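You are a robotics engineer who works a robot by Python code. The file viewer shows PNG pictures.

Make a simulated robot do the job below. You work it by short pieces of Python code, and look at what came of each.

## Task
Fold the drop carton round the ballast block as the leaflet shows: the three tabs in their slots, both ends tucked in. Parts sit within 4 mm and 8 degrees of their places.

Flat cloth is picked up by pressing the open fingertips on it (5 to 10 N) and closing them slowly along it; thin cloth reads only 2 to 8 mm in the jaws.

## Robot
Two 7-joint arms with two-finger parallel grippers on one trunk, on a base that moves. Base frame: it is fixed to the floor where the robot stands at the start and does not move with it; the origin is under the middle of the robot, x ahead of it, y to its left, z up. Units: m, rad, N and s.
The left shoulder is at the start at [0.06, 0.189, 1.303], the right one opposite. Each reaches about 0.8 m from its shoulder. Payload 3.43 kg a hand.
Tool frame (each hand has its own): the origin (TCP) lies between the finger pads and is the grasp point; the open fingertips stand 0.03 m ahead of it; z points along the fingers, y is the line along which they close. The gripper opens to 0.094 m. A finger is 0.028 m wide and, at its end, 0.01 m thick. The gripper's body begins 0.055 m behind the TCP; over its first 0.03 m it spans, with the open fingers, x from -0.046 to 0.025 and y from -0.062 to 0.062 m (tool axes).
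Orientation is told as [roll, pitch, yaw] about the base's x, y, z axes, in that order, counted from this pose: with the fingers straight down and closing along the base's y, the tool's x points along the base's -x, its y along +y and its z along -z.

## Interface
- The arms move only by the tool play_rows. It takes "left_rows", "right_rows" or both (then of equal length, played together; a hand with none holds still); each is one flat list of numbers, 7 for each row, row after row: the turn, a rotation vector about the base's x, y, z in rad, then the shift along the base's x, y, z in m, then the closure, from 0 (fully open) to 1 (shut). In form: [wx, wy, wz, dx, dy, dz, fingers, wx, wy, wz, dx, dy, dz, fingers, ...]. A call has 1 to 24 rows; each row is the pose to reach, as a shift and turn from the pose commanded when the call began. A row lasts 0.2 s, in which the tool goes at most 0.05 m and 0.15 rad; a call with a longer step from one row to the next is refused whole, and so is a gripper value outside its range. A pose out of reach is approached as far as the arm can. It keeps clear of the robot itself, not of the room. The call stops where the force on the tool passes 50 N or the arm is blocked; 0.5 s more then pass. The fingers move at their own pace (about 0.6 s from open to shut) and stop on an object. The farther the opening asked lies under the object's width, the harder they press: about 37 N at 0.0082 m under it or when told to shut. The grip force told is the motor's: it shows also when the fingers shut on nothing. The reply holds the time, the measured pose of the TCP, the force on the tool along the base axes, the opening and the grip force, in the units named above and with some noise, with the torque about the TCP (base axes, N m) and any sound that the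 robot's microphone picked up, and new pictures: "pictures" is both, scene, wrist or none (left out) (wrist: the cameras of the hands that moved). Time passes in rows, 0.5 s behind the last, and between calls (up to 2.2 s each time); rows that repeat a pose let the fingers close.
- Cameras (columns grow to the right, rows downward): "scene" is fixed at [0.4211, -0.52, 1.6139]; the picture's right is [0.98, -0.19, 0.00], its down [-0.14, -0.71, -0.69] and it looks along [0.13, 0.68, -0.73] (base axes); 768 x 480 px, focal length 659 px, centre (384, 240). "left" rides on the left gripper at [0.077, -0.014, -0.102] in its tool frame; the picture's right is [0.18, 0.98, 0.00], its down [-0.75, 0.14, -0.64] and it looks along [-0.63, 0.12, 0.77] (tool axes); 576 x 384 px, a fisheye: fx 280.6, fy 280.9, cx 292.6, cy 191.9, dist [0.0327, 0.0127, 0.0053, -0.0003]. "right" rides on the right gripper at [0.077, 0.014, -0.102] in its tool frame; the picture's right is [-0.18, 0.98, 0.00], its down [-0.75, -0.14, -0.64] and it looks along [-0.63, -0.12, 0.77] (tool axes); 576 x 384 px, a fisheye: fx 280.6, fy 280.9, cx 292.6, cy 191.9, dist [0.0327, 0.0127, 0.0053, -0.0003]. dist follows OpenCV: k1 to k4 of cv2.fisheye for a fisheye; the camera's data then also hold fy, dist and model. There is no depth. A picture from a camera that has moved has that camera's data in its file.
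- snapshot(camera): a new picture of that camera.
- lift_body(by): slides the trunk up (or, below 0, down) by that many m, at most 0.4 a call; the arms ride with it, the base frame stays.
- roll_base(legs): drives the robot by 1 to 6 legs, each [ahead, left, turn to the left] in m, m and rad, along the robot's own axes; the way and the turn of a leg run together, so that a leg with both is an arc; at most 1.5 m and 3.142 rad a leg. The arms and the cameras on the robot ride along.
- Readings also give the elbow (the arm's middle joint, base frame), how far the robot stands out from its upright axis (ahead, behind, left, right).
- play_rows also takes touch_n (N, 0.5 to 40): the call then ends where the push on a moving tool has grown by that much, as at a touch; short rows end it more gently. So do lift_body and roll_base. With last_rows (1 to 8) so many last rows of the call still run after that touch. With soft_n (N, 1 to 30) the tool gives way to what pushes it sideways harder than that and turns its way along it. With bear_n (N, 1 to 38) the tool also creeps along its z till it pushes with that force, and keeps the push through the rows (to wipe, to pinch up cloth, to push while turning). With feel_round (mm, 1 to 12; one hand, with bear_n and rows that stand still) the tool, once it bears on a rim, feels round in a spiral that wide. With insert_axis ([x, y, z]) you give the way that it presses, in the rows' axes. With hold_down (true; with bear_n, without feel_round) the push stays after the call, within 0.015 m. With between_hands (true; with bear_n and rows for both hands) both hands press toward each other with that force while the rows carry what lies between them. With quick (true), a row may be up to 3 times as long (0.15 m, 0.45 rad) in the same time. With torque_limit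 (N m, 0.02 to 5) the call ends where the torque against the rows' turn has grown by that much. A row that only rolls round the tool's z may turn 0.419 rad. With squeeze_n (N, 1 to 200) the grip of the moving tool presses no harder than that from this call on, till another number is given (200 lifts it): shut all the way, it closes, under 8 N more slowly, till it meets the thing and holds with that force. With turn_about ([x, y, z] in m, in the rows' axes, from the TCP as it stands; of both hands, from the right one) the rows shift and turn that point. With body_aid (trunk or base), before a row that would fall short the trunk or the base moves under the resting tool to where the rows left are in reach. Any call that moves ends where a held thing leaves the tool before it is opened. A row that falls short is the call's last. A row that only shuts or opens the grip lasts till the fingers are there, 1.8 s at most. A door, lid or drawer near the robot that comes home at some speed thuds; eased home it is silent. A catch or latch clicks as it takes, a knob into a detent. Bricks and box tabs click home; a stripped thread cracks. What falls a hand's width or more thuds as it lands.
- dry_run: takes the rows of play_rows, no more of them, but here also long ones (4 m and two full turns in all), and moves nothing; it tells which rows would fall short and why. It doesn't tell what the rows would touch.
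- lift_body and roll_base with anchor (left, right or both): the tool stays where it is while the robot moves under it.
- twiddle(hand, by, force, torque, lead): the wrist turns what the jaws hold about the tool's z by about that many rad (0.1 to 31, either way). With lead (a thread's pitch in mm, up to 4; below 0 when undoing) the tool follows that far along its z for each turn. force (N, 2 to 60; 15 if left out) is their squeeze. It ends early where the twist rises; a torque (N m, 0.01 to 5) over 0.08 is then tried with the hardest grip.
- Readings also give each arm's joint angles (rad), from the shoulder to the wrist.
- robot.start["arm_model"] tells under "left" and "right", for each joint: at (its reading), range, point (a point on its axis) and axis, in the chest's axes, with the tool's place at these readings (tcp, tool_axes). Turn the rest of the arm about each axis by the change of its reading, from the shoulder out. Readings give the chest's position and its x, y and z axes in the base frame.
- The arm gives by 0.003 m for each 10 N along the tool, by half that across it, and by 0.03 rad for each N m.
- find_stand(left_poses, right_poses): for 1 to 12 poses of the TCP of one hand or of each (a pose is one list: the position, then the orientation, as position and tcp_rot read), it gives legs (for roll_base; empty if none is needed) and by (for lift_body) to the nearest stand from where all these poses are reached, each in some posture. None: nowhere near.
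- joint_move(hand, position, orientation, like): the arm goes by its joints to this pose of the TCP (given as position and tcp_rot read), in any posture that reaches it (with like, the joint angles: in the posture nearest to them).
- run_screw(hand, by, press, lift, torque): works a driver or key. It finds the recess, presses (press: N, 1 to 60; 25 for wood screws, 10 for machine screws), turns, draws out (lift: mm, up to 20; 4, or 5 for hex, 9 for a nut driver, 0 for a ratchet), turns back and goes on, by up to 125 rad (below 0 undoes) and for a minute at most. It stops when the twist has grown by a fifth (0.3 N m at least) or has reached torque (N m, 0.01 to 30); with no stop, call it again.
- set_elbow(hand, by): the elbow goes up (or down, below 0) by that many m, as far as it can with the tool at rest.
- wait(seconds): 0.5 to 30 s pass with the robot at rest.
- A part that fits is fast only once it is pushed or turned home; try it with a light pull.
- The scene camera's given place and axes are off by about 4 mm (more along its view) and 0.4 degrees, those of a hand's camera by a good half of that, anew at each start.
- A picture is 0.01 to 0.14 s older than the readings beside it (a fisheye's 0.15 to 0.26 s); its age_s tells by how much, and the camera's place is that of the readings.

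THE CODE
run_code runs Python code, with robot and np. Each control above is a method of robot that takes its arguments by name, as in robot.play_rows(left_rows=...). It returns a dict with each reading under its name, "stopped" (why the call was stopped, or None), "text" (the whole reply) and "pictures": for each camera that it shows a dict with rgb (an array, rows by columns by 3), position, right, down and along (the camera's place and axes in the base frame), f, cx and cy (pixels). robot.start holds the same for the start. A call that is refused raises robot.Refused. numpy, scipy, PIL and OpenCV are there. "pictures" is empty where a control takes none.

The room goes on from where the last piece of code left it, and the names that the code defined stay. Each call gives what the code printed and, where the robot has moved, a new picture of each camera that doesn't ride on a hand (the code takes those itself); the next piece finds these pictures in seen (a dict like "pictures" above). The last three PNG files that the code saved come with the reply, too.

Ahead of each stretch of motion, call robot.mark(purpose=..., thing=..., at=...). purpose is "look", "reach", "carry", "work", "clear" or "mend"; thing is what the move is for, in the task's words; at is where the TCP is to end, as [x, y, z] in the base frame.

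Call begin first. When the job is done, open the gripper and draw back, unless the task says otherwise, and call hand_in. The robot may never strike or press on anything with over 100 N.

Request:
begin()

```text
The code runs in /workdir/runs/start0.
time: 0.0
left_position: [0.3829, 0.2481, 1.1226]
left_tcp_rot: [-0.001, 0.003, 0.0]
left_force: [-0.7, 0.1, 0.1]
left_moment: [-0.03, -0.03, 0.0]
left_width: 0.094
left_gripper_force: 0.0
left_joint angles: [0.183, 0.312, 0.372, 1.995, 0.0, 0.463, -0.183]
left_elbow: [0.2351, 0.2212, 1.5548]
right_position: [0.3471, -0.051, 1.0875]
right_tcp_rot: [0.0, 0.001, 0.001]
right_force: [-0.3, -0.3, -0.6]
right_moment: [0.0, 0.0, 0.0]
right_width: 0.0943
right_gripper_force: 0.1
right_joint angles: [-0.452, 0.384, 0.4, 2.028, 0.0, 0.33, 0.452]
right_elbow: [0.2337, -0.1038, 1.5375]
trunk travel left (down, up): [-0.875, 0.115]
robot x, y, heading: [0.0019, 0.0032, 0.004]
stands out: [0.432, 0.23, 0.311, 0.276]
chest position: [0.0011, 0.0013, 1.3025]
chest axes: [[1.0, 0.0, -0.0014], [0.0, 1.0, -0.0006], [0.0014, 0.0006, 1.0]]
at 0 s; pictures: scene
```

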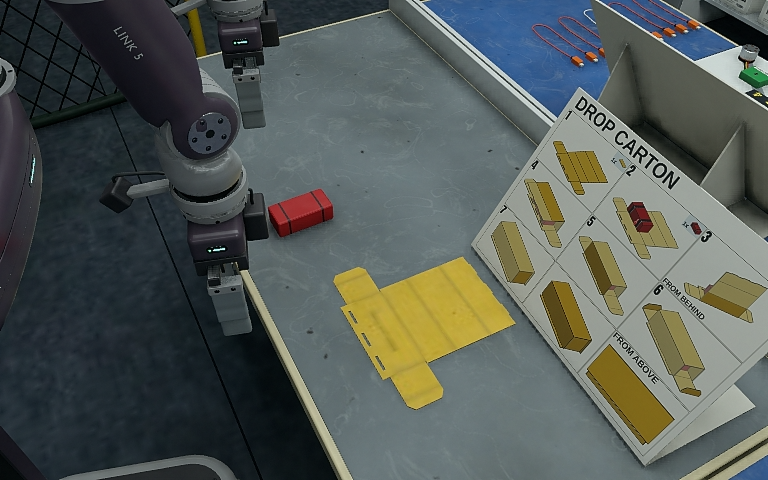

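```python
from PIL import Image
import cv2, json
print({k:v for k,v in robot.start.items() if k not in('pictures','text')})
for c in ['scene','left','right']:
    r=robot.snapshot(camera=c)
    p=r['pictures'][c]
    print(c,{k:v for k,v in p.items() if k!='rgb'})
    globals()['p0_'+c]=p
im=Image.fromarray(p0_scene['rgb'])
im.crop((460,80,768,470)).resize((308*4,390*4),Image.BICUBIC).save('leaf.png')
Image.fromarray(np.vstack([p0_left['rgb'],p0_right['rgb']])).resize((576*2,768*2),Image.BICUBIC).save('w.png')
im.crop((250,170,530,420)).resize((280*5,250*5),Image.BICUBIC).save('c.png')
```

```text
{'stopped': None, 'time': 0.0, 'left_position': [0.3829, 0.2481, 1.1226], 'left_tcp_rot': [-0.001, 0.003, 0.0], 'left_force': [-0.7, 0.1, 0.1], 'left_moment': [-0.03, -0.03, 0.0], 'left_width': 0.094, 'left_gripper_force': 0.0, 'left_joint angles': [0.183, 0.312, 0.372, 1.995, 0.0, 0.463, -0.183], 'left_elbow': [0.2351, 0.2212, 1.5548], 'right_position': [0.3471, -0.051, 1.0875], 'right_tcp_rot': [0.0, 0.001, 0.001], 'right_force': [-0.3, -0.3, -0.6], 'right_moment': [0.0, 0.0, 0.0], 'right_width': 0.0943, 'right_gripper_force': 0.1, 'right_joint angles': [-0.452, 0.384, 0.4, 2.028, 0.0, 0.33, 0.452], 'right_elbow': [0.2337, -0.1038, 1.5375], 'trunk travel left (down, up)': [-0.875, 0.115], 'robot x, y, heading': [0.0019, 0.0032, 0.004], 'stands out': [0.432, 0.23, 0.311, 0.276], 'chest position': [0.0011, 0.0013, 1.3025], 'chest axes': [[1.0, 0.0, -0.0014], [0.0, 1.0, -0.0006], [0.0014, 0.0006, 1.0]], 'arm_model': {'left': {'at': [0.18256, 0.31294, 0.37106, 1.99474, 0.0, 0.46251, -0.18256], 'range': [[-2.25147, 2.25147], [-0.31416, 2.70526], [-0.45379, 1.65806], [0.03491, 2.56563], [-2.86234, 2.86234], [-2.00713, 0.95993], [-3.00197, 3.00197]], 'point': [[0.0583, 0.1881, -0.0994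], [0.0582, 0.188, 0.0006], [0.106, 0.1968, 0.1517], [0.231, 0.2198, 0.253], [0.2996, 0.2325, 0.1912], [0.3806, 0.2475, 0.0267], [0.3807, 0.2476, -0.0433]], 'axis': [[-0.0014, -0.0006, 1.0], [-0.1815, 0.9834, 0.0004], [-0.1815, 0.9834, 0.0004], [-0.1815, 0.9834, 0.0004], [-0.4403, -0.0816, 0.8941], [-0.1815, 0.9834, 0.0004], [-0.0017, -0.0007, 1.0]], 'slides': [False, False, False, False, False, False, False], 'tcp': [0.3809, 0.2476, -0.1783], 'tool_axes': [[-1.0, 0.0001, -0.0017], [0.0001, 1.0, 0.0007], [0.0017, 0.0007, -1.0]]}, 'right': {'at': [-0.45152, 0.3838, 0.4002, 2.0272, -0.00052, 0.33004, 0.45187], 'range': [[-2.25147, 2.25147], [-0.31416, 2.70526], [-0.45379, 1.65806], [0.03491, 2.56563], [-2.86234, 2.86234], [-2.00713, 0.95993], [-3.00197, 3.00197]], 'point': [[0.0583, -0.1896, -0.0996], [0.0582, -0.1896, 0.0004], [0.1115, -0.1638, 0.1477], [0.2343, -0.1042, 0.2358], [0.2892, -0.0776, 0.1653], [0.3431, -0.0515, -0.0086], [0.3432, -0.0514, -0.0786]], 'axis': [[0.0014, 0.0006, -1.0], [-0.4363, 0.8998, 0.0], [-0.4363, 0.8998, 0.0], [-0.4363, 0.8998, 0.0], [0.2931, 0.1421, -0.9455], [-0.4368, 0.8996, -0.0002], [0.0017, 0.0006, -1.0]], 'slides': [False, False, False, False, False, False, False], 'tcp': [0.3435, -0.0514, -0.2136], 'tool_axes': [[-1.0, -0.0001, -0.0017], [-0.0001, 1.0, 0.0006], [0.0017, 0.0006, -1.0]]}}}
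scene {'position': array([ 0.4211, -0.52  ,  1.6139]), 'right': array([ 0.9822, -0.1876,  0.    ]), 'down': array([-0.1361, -0.7127, -0.6882]), 'along': array([ 0.1291,  0.6759, -0.7256]), 'f': 659.4, 'cx': 384.0, 'cy': 240.0, 'age_s': 0.043}
left {'position': array([0.3072, 0.2355, 1.2246]), 'right': array([-1.844e-01,  9.828e-01, -5.000e-04]), 'down': array([0.7542, 0.1419, 0.6412]), 'along': array([ 0.6302,  0.1179, -0.7673]), 'f': 280.6, 'cx': 292.6, 'cy': 191.9, 'fy': 280.9, 'dist': array([ 0.0327,  0.0127,  0.0053, -0.0003]), 'model': 'fisheye', 'age_s': 0.179}
right {'position': array([ 0.2709, -0.0365,  1.1897]), 'right': array([ 0.1837,  0.983 , -0.0014]), 'down': array([ 0.7547, -0.1401,  0.641 ]), 'along': array([ 0.6298, -0.1188, -0.7676]), 'f': 280.6, 'cx': 292.6, 'cy': 191.9, 'fy': 280.9, 'dist': array([ 0.0327,  0.0127,  0.0053, -0.0003]), 'model': 'fisheye', 'age_s': 0.222}
at 0 s; pictures: leaf.png, w.png, c.png
```

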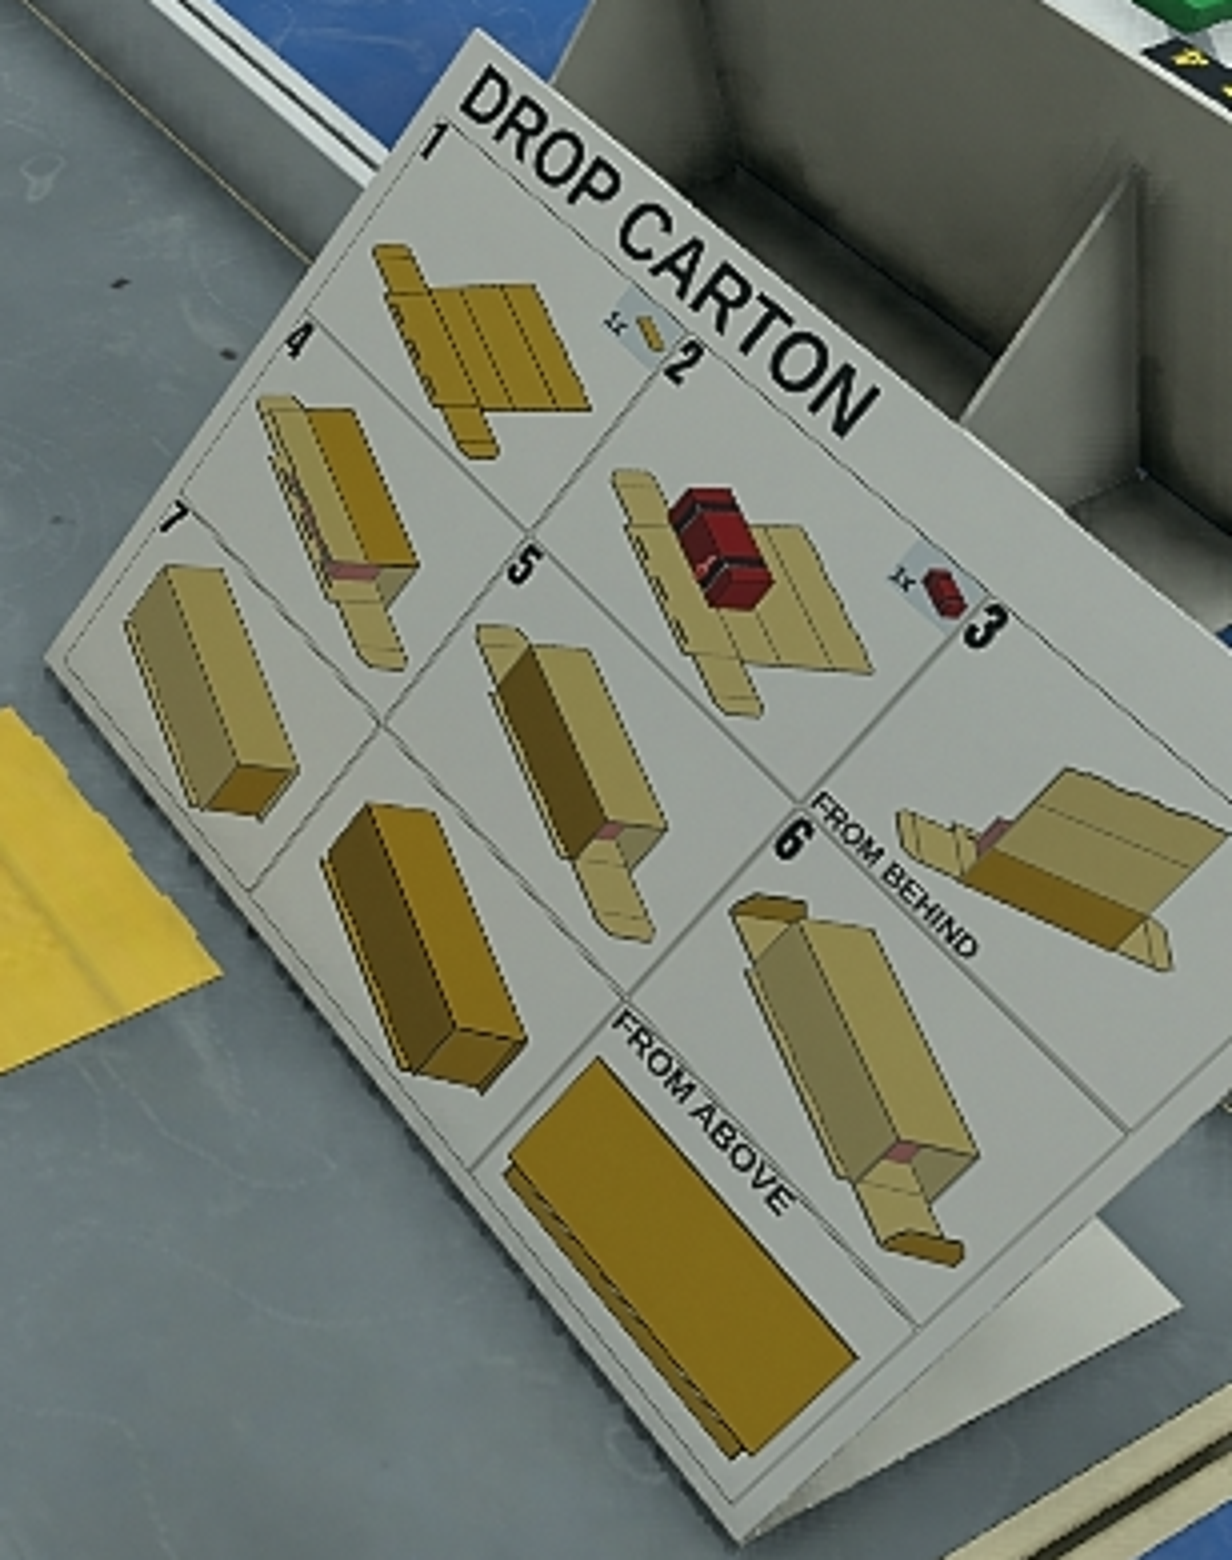

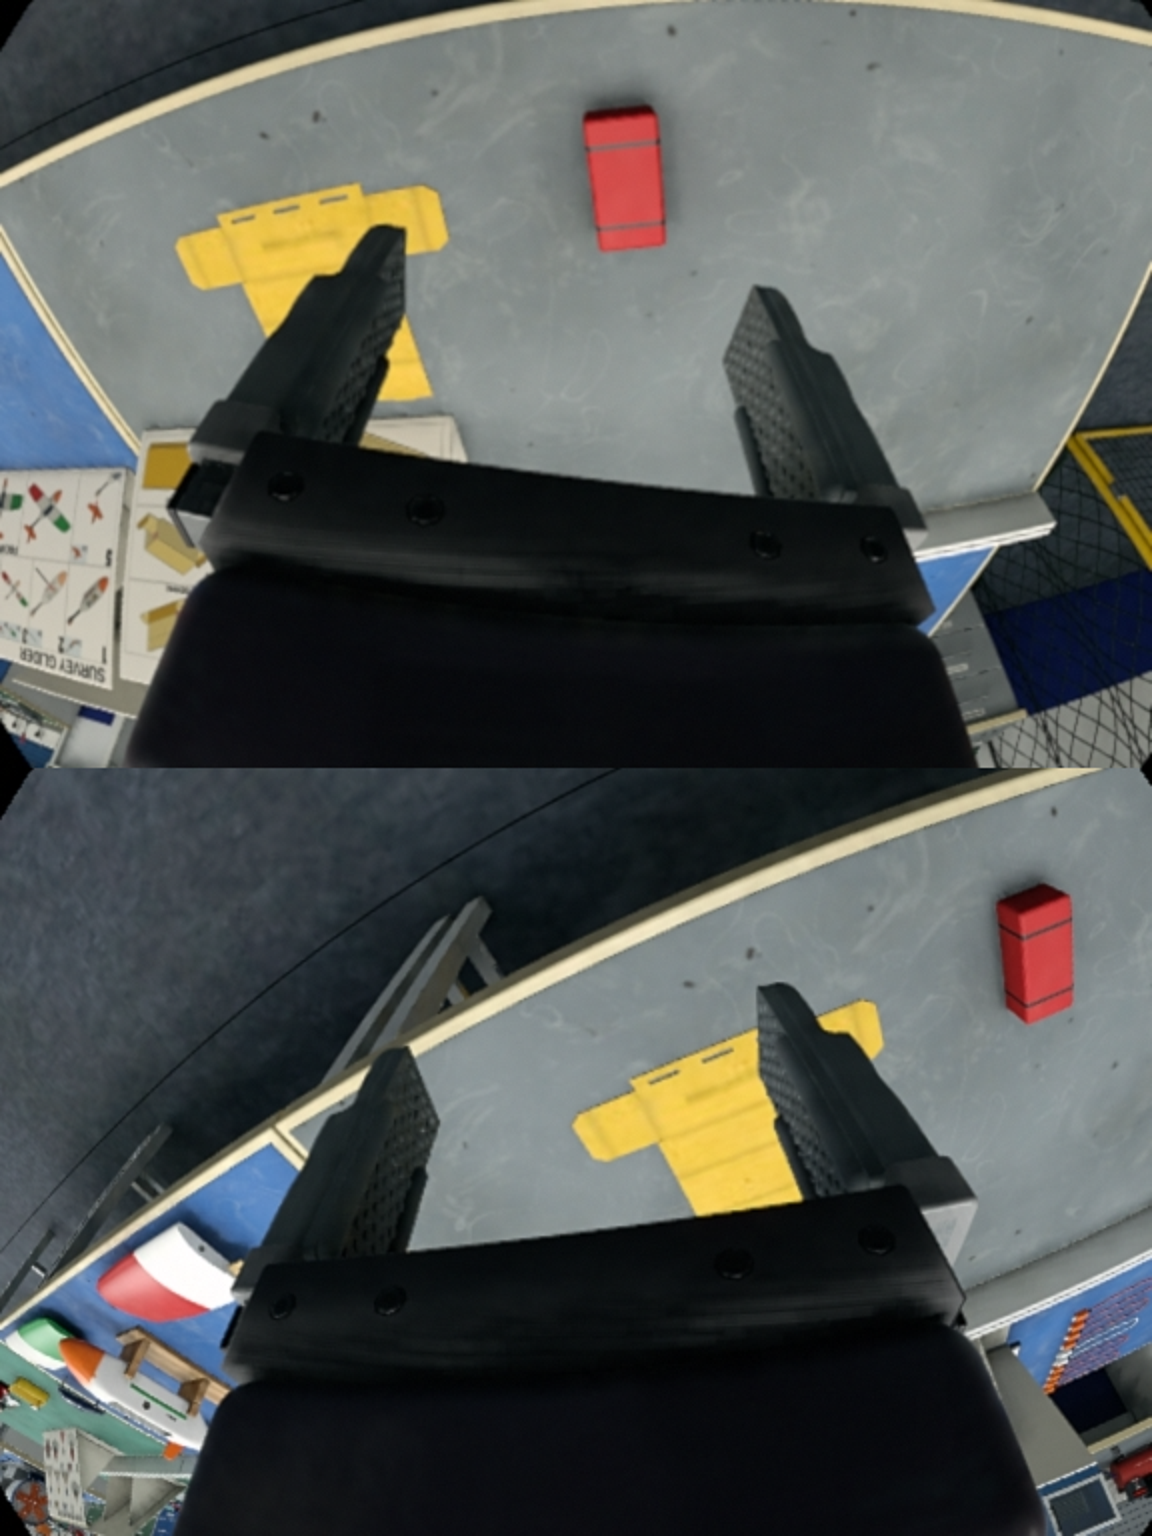

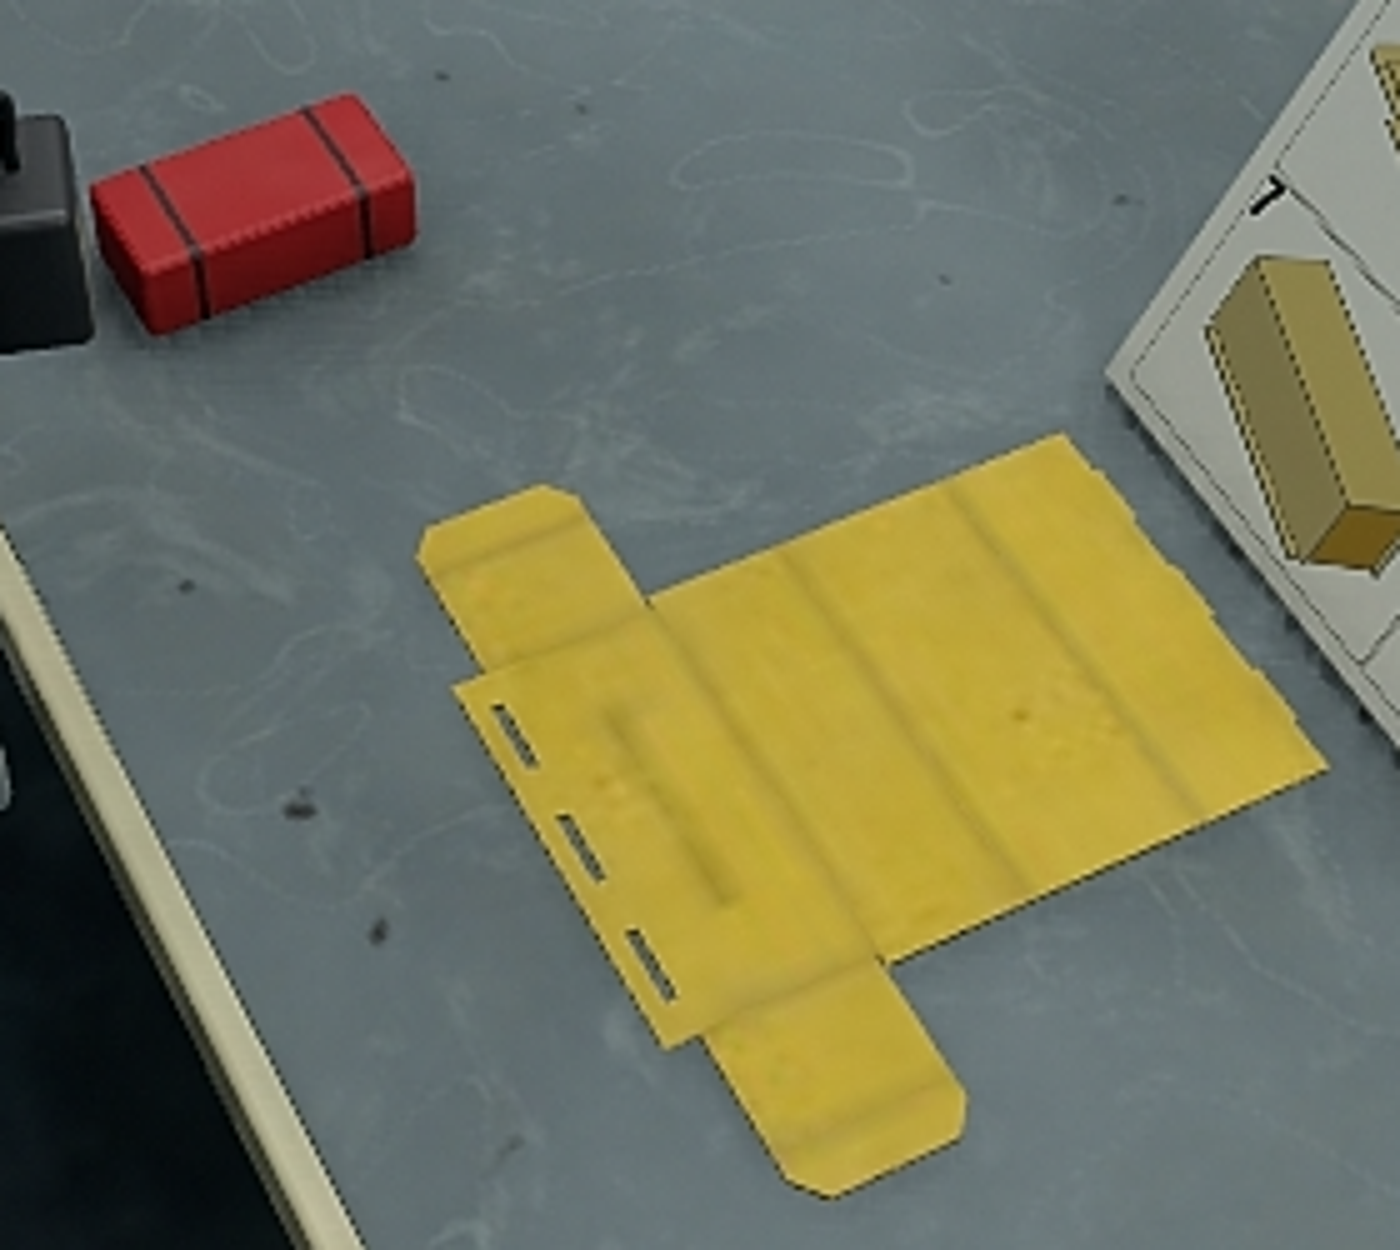

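```python
from scipy.spatial.transform import Rotation as Rot
from scipy.optimize import least_squares
def snap(c,n=4):
    acc=[]
    for i in range(n):
        p=robot.snapshot(camera=c)['pictures'][c]; acc.append(p['rgb'].astype(float))
    p=dict(p); p['rgb']=np.clip(np.mean(acc,0),0,255).astype(np.uint8); return p
def Rc(p): return np.array([p['right'],p['down'],p['along']],float)
def proj(p,X):
    X=np.atleast_2d(np.array(X,float)); Y=(X-np.array(p['position']))@Rc(p).T
    if p.get('model')=='fisheye':
        r=np.hypot(Y[:,0],Y[:,1]); th=np.arctan2(r,Y[:,2]); k=p['dist']
        td=th*(1+k[0]*th**2+k[1]*th**4+k[2]*th**6+k[3]*th**8)
        s=td/np.maximum(r,1e-12)
        return np.c_[p['f']*Y[:,0]*s+p['cx'],p['fy']*Y[:,1]*s+p['cy']]
    return np.c_[p['f']*Y[:,0]/Y[:,2]+p['cx'],p['f']*Y[:,1]/Y[:,2]+p['cy']]
def ray(p,uv):
    u,v=uv
    if p.get('model')=='fisheye':
        a=(u-p['cx'])/p['f']; b=(v-p['cy'])/p['fy']; td=np.hypot(a,b); th=td; k=p['dist']
        for i in range(30): th=td/(1+k[0]*th**2+k[1]*th**4+k[2]*th**6+k[3]*th**8)
        d=np.array([a/td*np.sin(th),b/td*np.sin(th),np.cos(th)])
    else: d=np.array([(u-p['cx'])/p['f'],(v-p['cy'])/p['f'],1])
    d=d@Rc(p); return d/np.linalg.norm(d)
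def onz(p,uv,z):
    d=ray(p,uv); o=np.array(p['position']); return o+d*(z-o[2])/d[2]
def tri(obs):
    A=np.zeros((3,3));b=np.zeros(3)
    for p,uv in obs:
        d=ray(p,uv);M=np.eye(3)-np.outer(d,d);A+=M;b+=M@np.array(p['position'])
    X=np.linalg.solve(A,b); return X,[np.round(proj(p,X)[0]-uv,1) for p,uv in obs]
def ortho(p,x0,x1,y0,y1,z,s=4000):
    # picture: up = +x, left=+y
    xs=np.arange(x1,x0,-1/s); ys=np.arange(y1,y0,-1/s)
    Xg,Yg=np.meshgrid(xs,ys,indexing='ij')
    uv=proj(p,np.c_[Xg.ravel(),Yg.ravel(),np.full(Xg.size,z)]).astype(np.float32).reshape(*Xg.shape,2)
    return cv2.remap(p['rgb'],uv[...,0],uv[...,1],cv2.INTER_CUBIC)
def crop(p,x0,y0,x1,y1,s,name=None):
    im=Image.fromarray(p['rgb']).crop((x0,y0,x1,y1)).resize(((x1-x0)*s,(y1-y0)*s),Image.BICUBIC)
    if name: im.save(name)
    return im
S0=snap('scene',8);L0=snap('left',8);R0=snap('right',8)
def cs(x,y): return (250+x/5-0.5,170+y/5-0.5)
def wl(x,y): return (x/2-.5,y/2-.5)
def wr(x,y): return (x/2-.5,(y-768)/2-.5)
print(tri([(S0,cs(665,1050)),(L0,wl(218,215)),(R0,wr(629,1080))]))
print(tri([(S0,cs(453,687)),(L0,wl(359,183))]))
print(tri([(S0,cs(885,963)),(L0,wl(243,282)),(R0,wr(659,1141))]))
print(tri([(S0,cs(1063,433)),(L0,wl(431,396))]))
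print(tri([(S0,cs(300,810)),(L0,wl(316,117)),(R0,wr(750,954))]))
print(tri([(S0,cs(378,932)),(L0,wl(264,134)),(R0,wr(689,984))]))
print(tri([(S0,cs(186,586)),(L0,wl(434,93)),(R0,wr(871,908))]))
crop(L0,70,70,250,220,7,'l.png');crop(R0,270,100,460,240,7,'r.png');crop(S0,320,245,525,420,7,'s.png')
```

```text
(array([ 0.50874995, -0.04535931,  0.82332674]), [array([-0.6,  1.6]), array([-0.2, -0.6]), array([1.5, 1.5])])
(array([0.46988613, 0.08951115, 0.82655199]), [array([-0.4,  0.3]), array([0.1, 0.4])])
(array([ 0.57407009, -0.02945992,  0.82328587]), [array([-1. ,  1.7]), array([ 0.3, -0.5]), array([1. , 1.7])])
(array([0.67642391, 0.15293527, 0.82736012]), [array([-0.5,  0.7]), array([0.2, 0.7])])
(array([0.4192411 , 0.05307794, 0.82364501]), [array([-0.6,  1.6]), array([-0.2, -0.7]), array([1.8, 1.6])])
(array([0.43583144, 0.00771526, 0.82323845]), [array([-0.9,  1.5]), array([-0.1, -0.3]), array([1.4, 1.4])])
(array([0.39384558, 0.14337425, 0.8236783 ]), [array([-0.6,  1.7]), array([ 0. , -0.8]), array([1.7, 1.9])])
at 0 s; pictures: l.png, r.png, s.png
```

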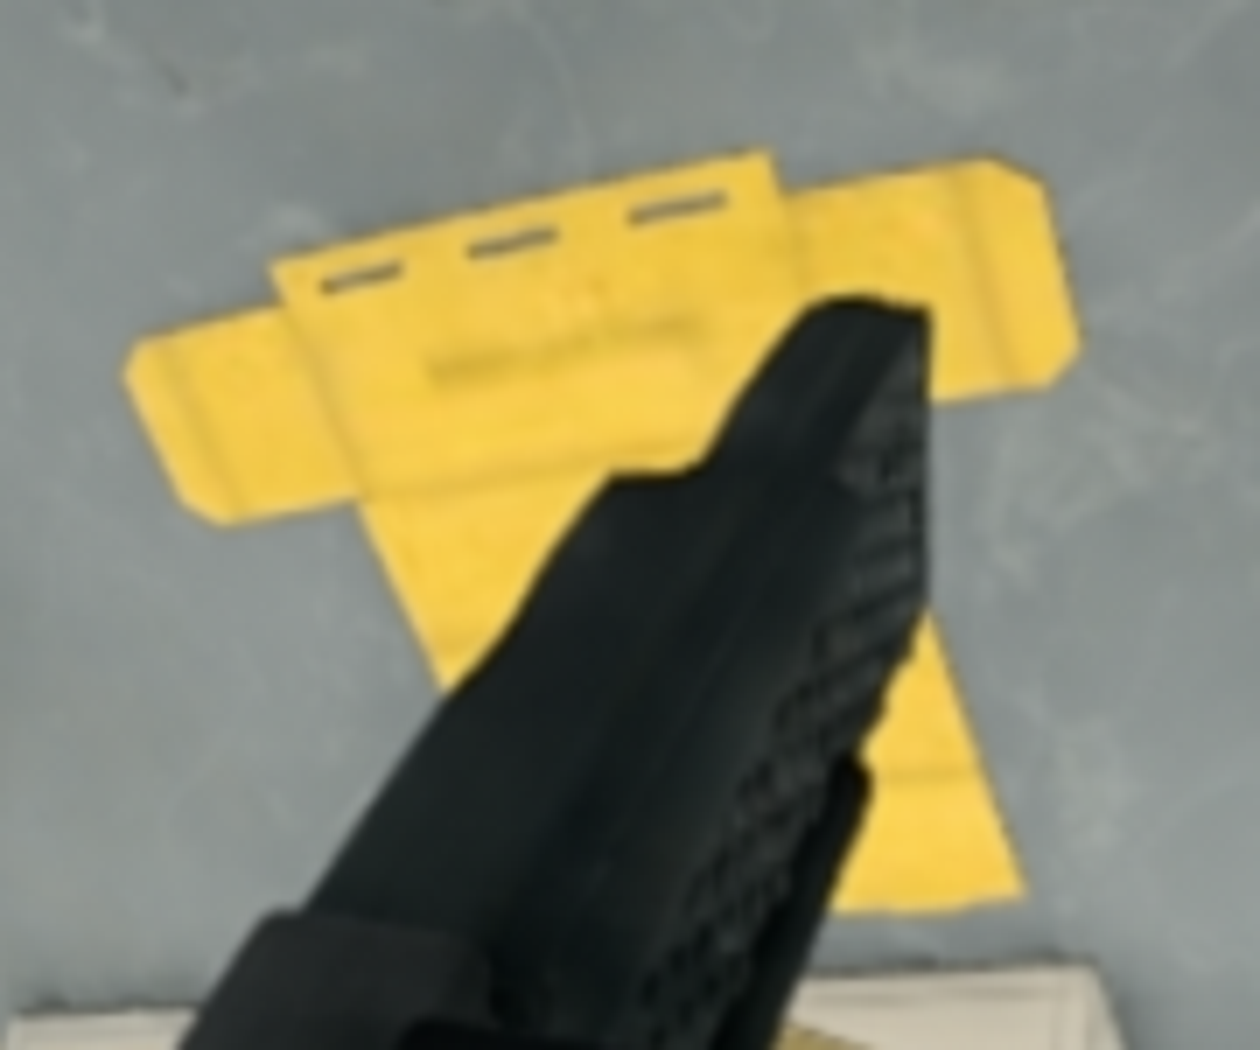

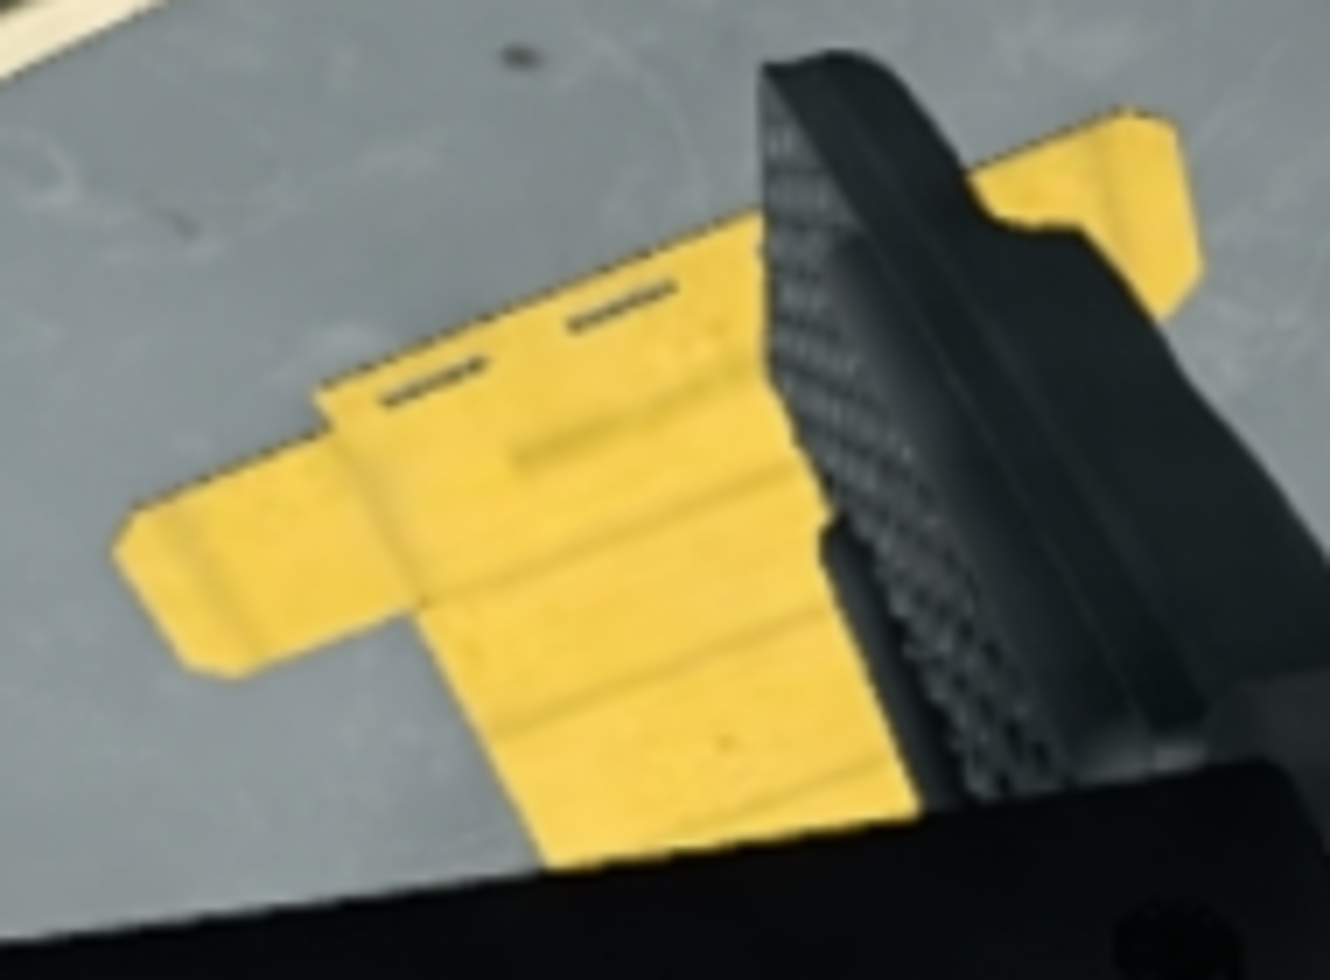

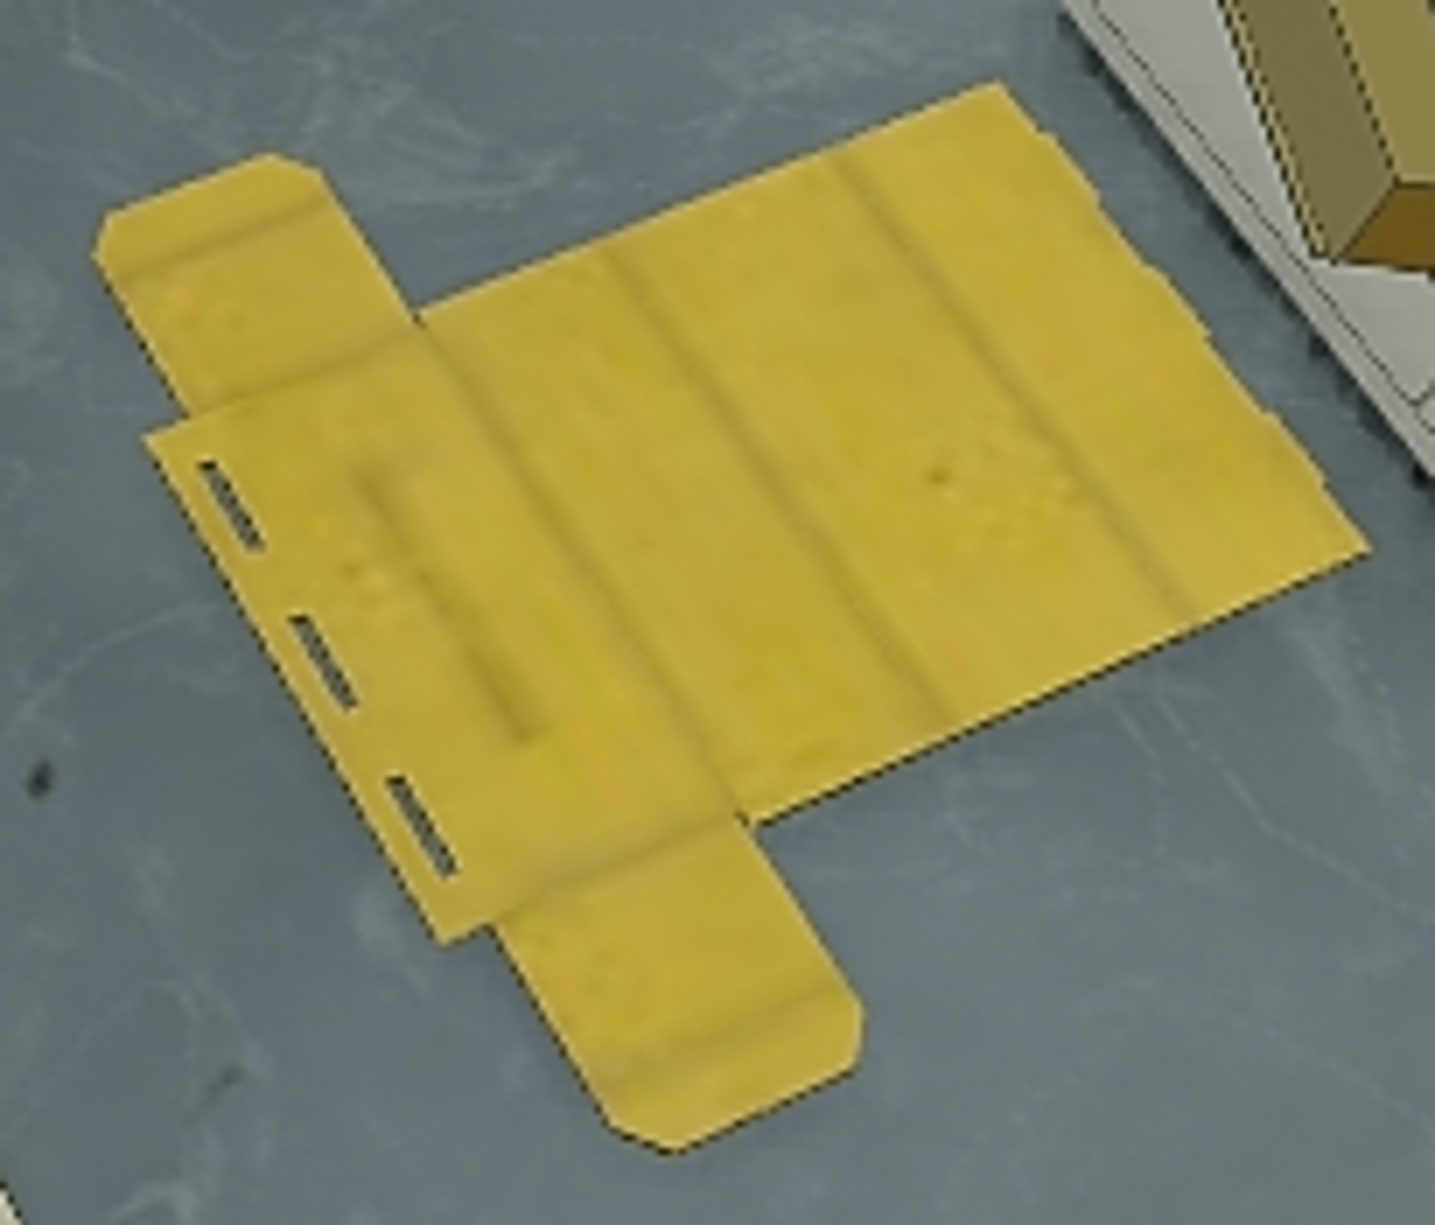

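```python
def orthoF(p,O,ex,ey,a0,a1,b0,b1,s=5000,grid=None):
    # picture: up=+ex, left=+ey
    xs=np.arange(a1,a0,-1/s); ys=np.arange(b1,b0,-1/s)
    A,B=np.meshgrid(xs,ys,indexing='ij')
    P=np.array(O)+A.reshape(-1,1)*np.array(ex)+B.reshape(-1,1)*np.array(ey)
    uv=proj(p,P).astype(np.float32).reshape(*A.shape,2)
    im=cv2.remap(p['rgb'],uv[...,0],uv[...,1],cv2.INTER_CUBIC)
    return im
o=ortho(S0,0.44,0.75,-0.12,0.2,0.825,4000)
Image.fromarray(o).save('o.png')
g=o.astype(float)[...,1]; g=np.clip((g-140)*6,0,255).astype(np.uint8); Image.fromarray(g).save('g.png')
# leaflet
def lf(x,y): return (460+x/4-.5,80+y/4-.5)
A=onz(S0,lf(45,660),0.824);B=onz(S0,lf(738,1545),0.824);print(A,B,np.linalg.norm(A-B))
src=np.float32([lf(453,120),lf(987,598),lf(627,997),lf(183,497)])
dst=np.float32([(30,150),(1030,150),(1030,930),(30,930)])
H=cv2.getPerspectiveTransform(src,dst)
Image.fromarray(cv2.warpPerspective(S0['rgb'],H,(1560,1400),flags=cv2.INTER_CUBIC)).save('leaf.png')
```

```text
[0.69949531 0.17910839 0.824     ] [ 0.8071581  -0.22585968  0.824     ] 0.41903510376535963
at 0 s; pictures: o.png, g.png, leaf.png
```

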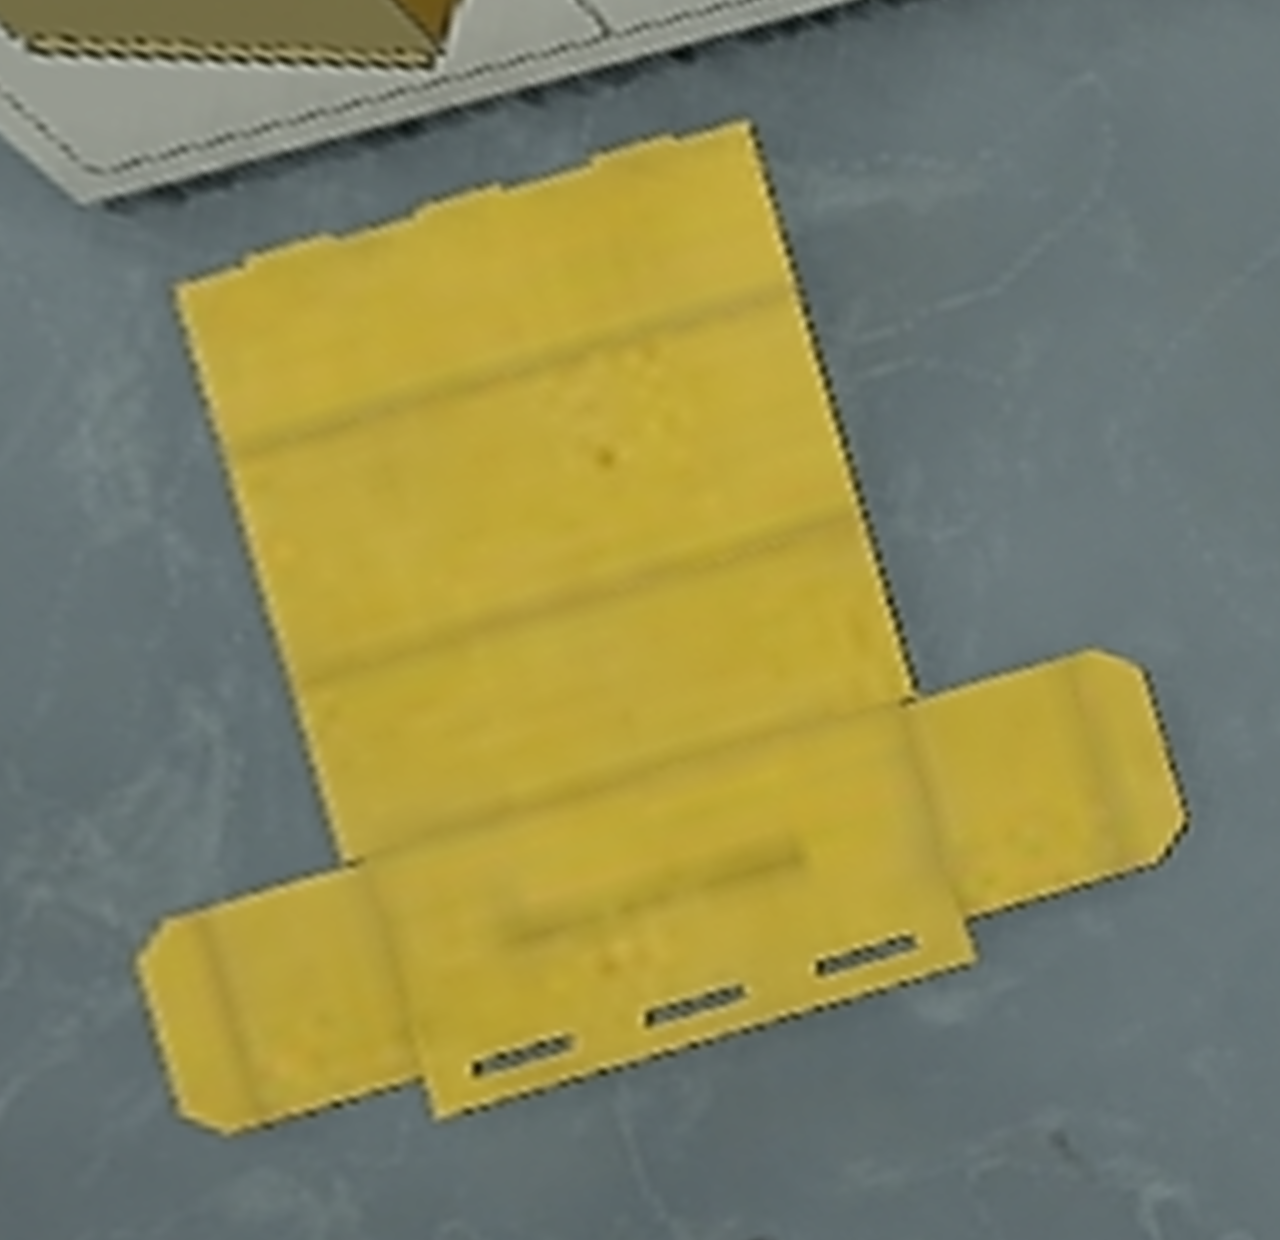

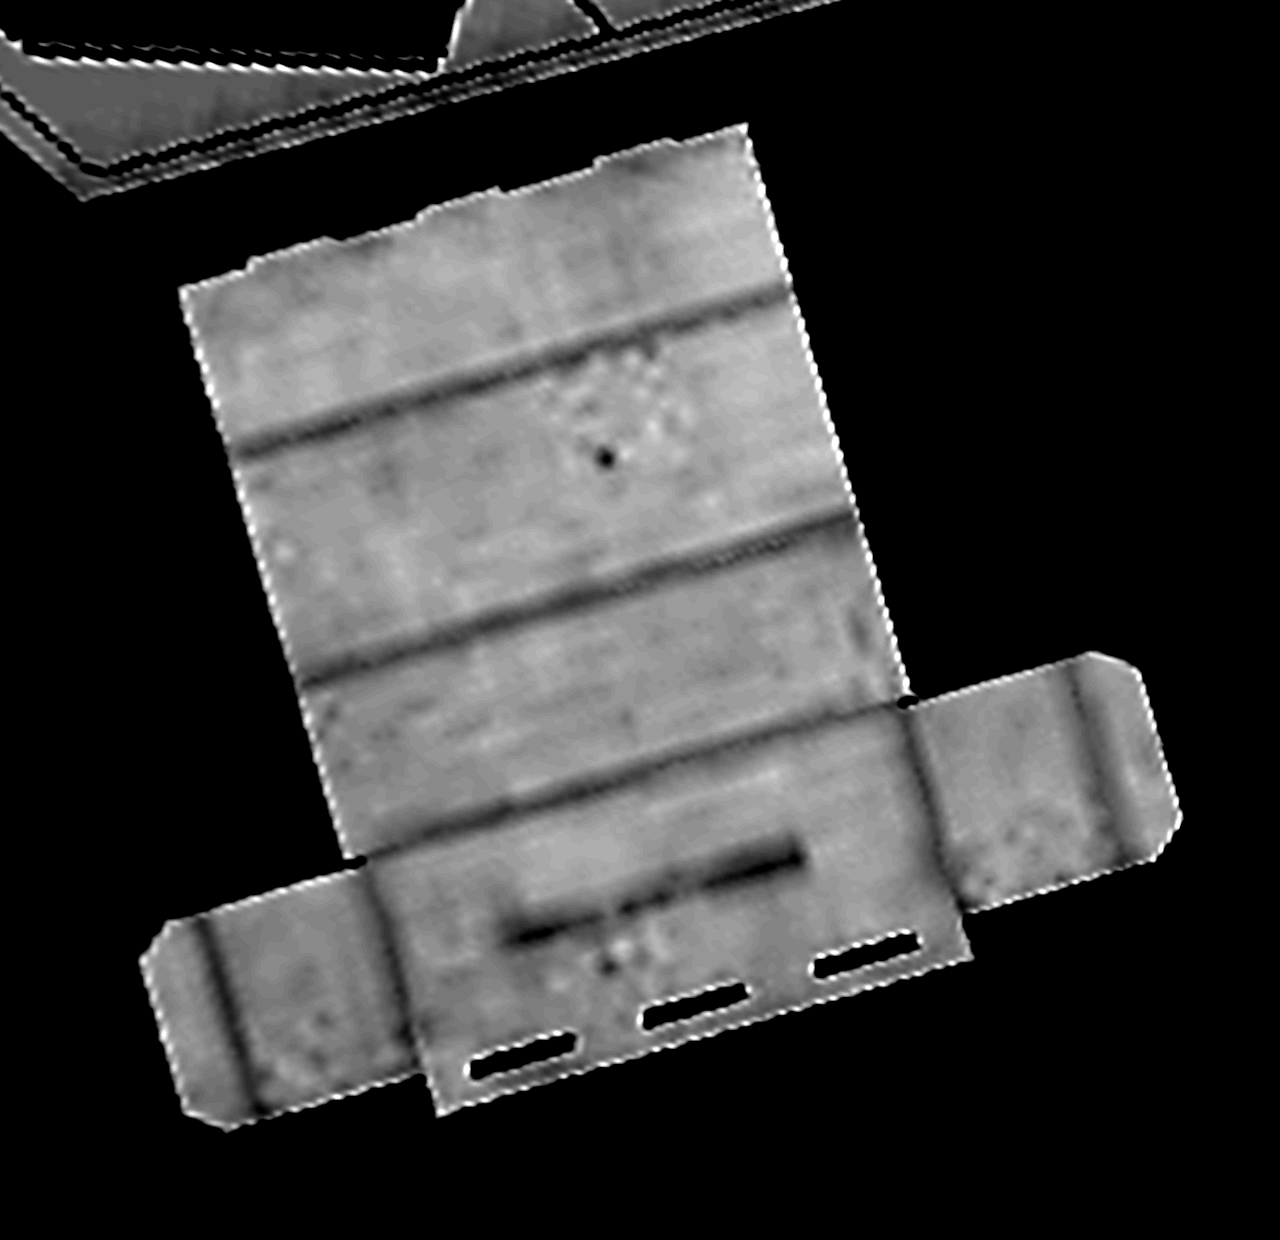

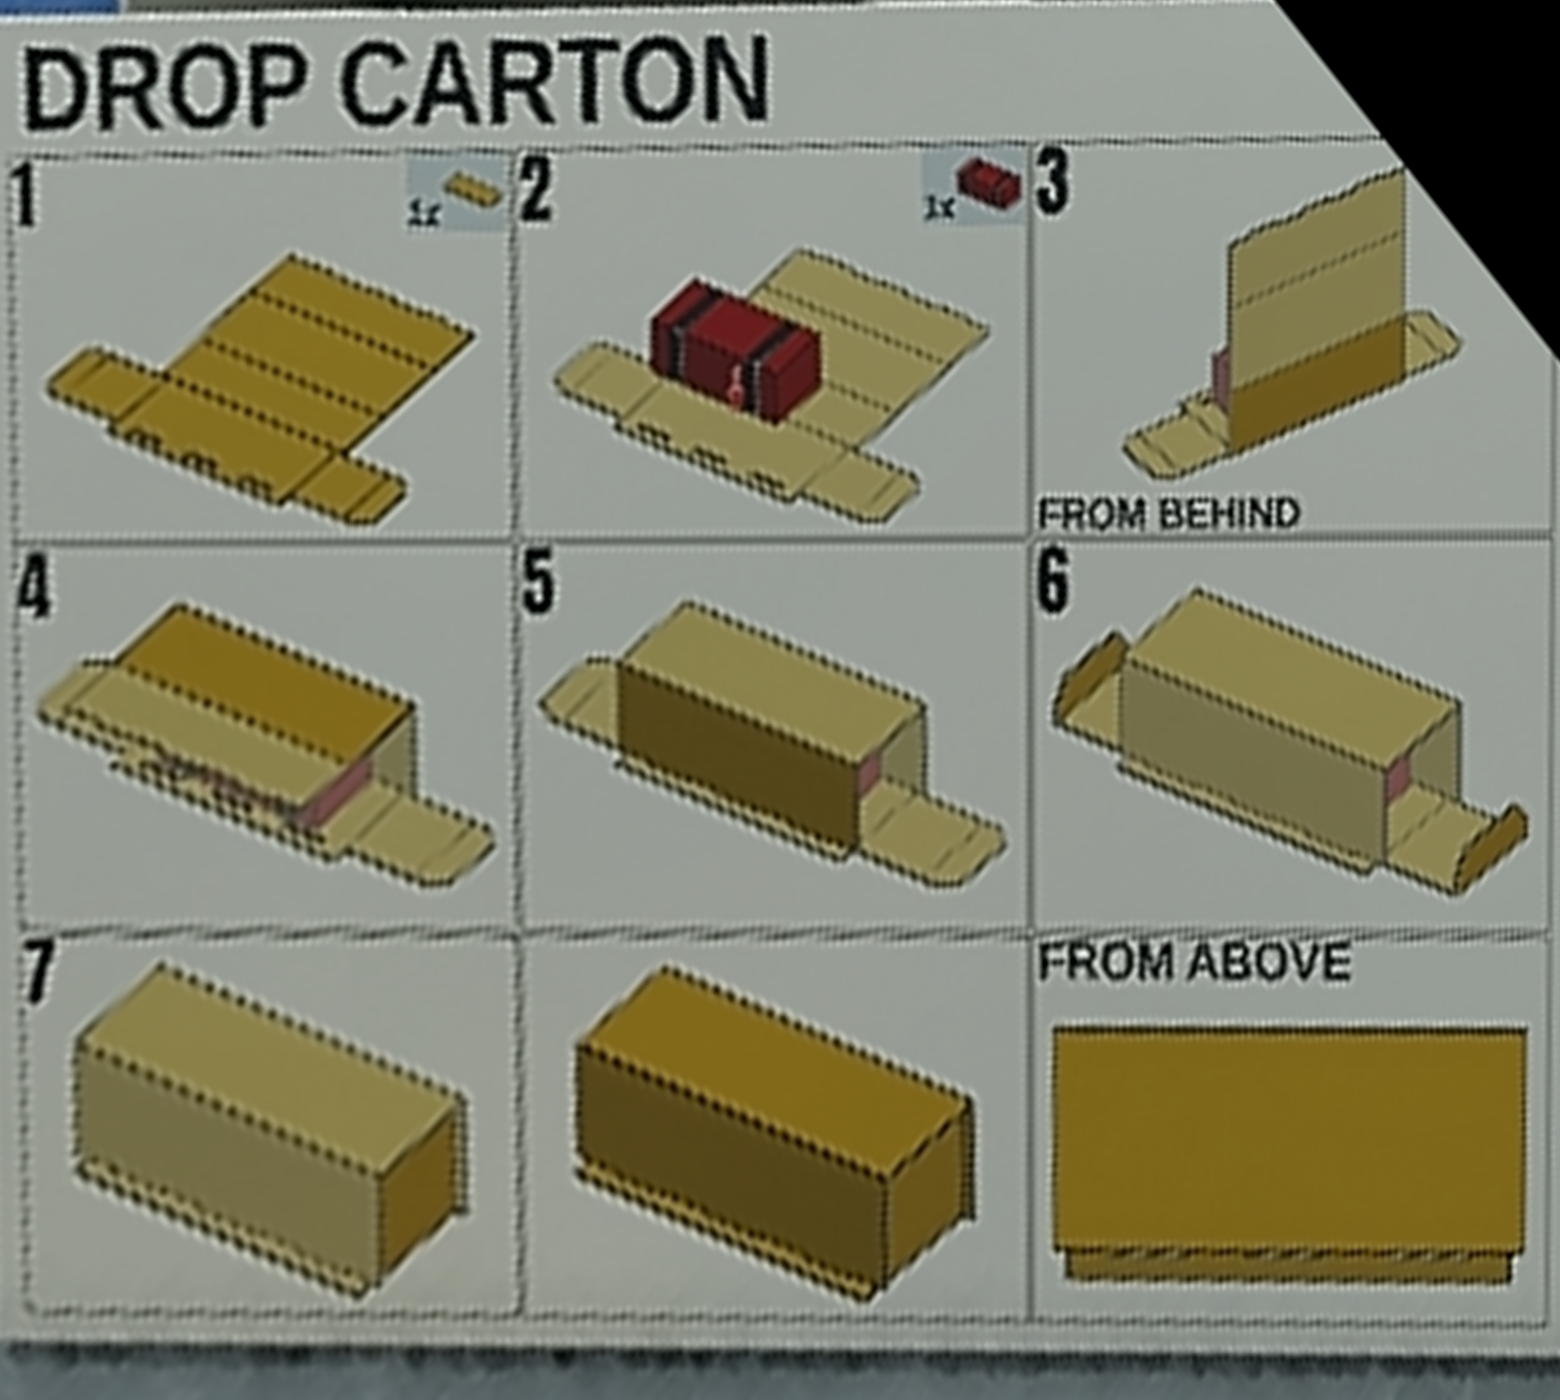

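```python
crop(S0,260,180,345,245,14,'s.png');crop(L0,280,40,345,135,12,'l.png');crop(R0,485,45,550,140,12,'r.png')
```

```text
at 0 s; pictures: s.png, l.png, r.png
```

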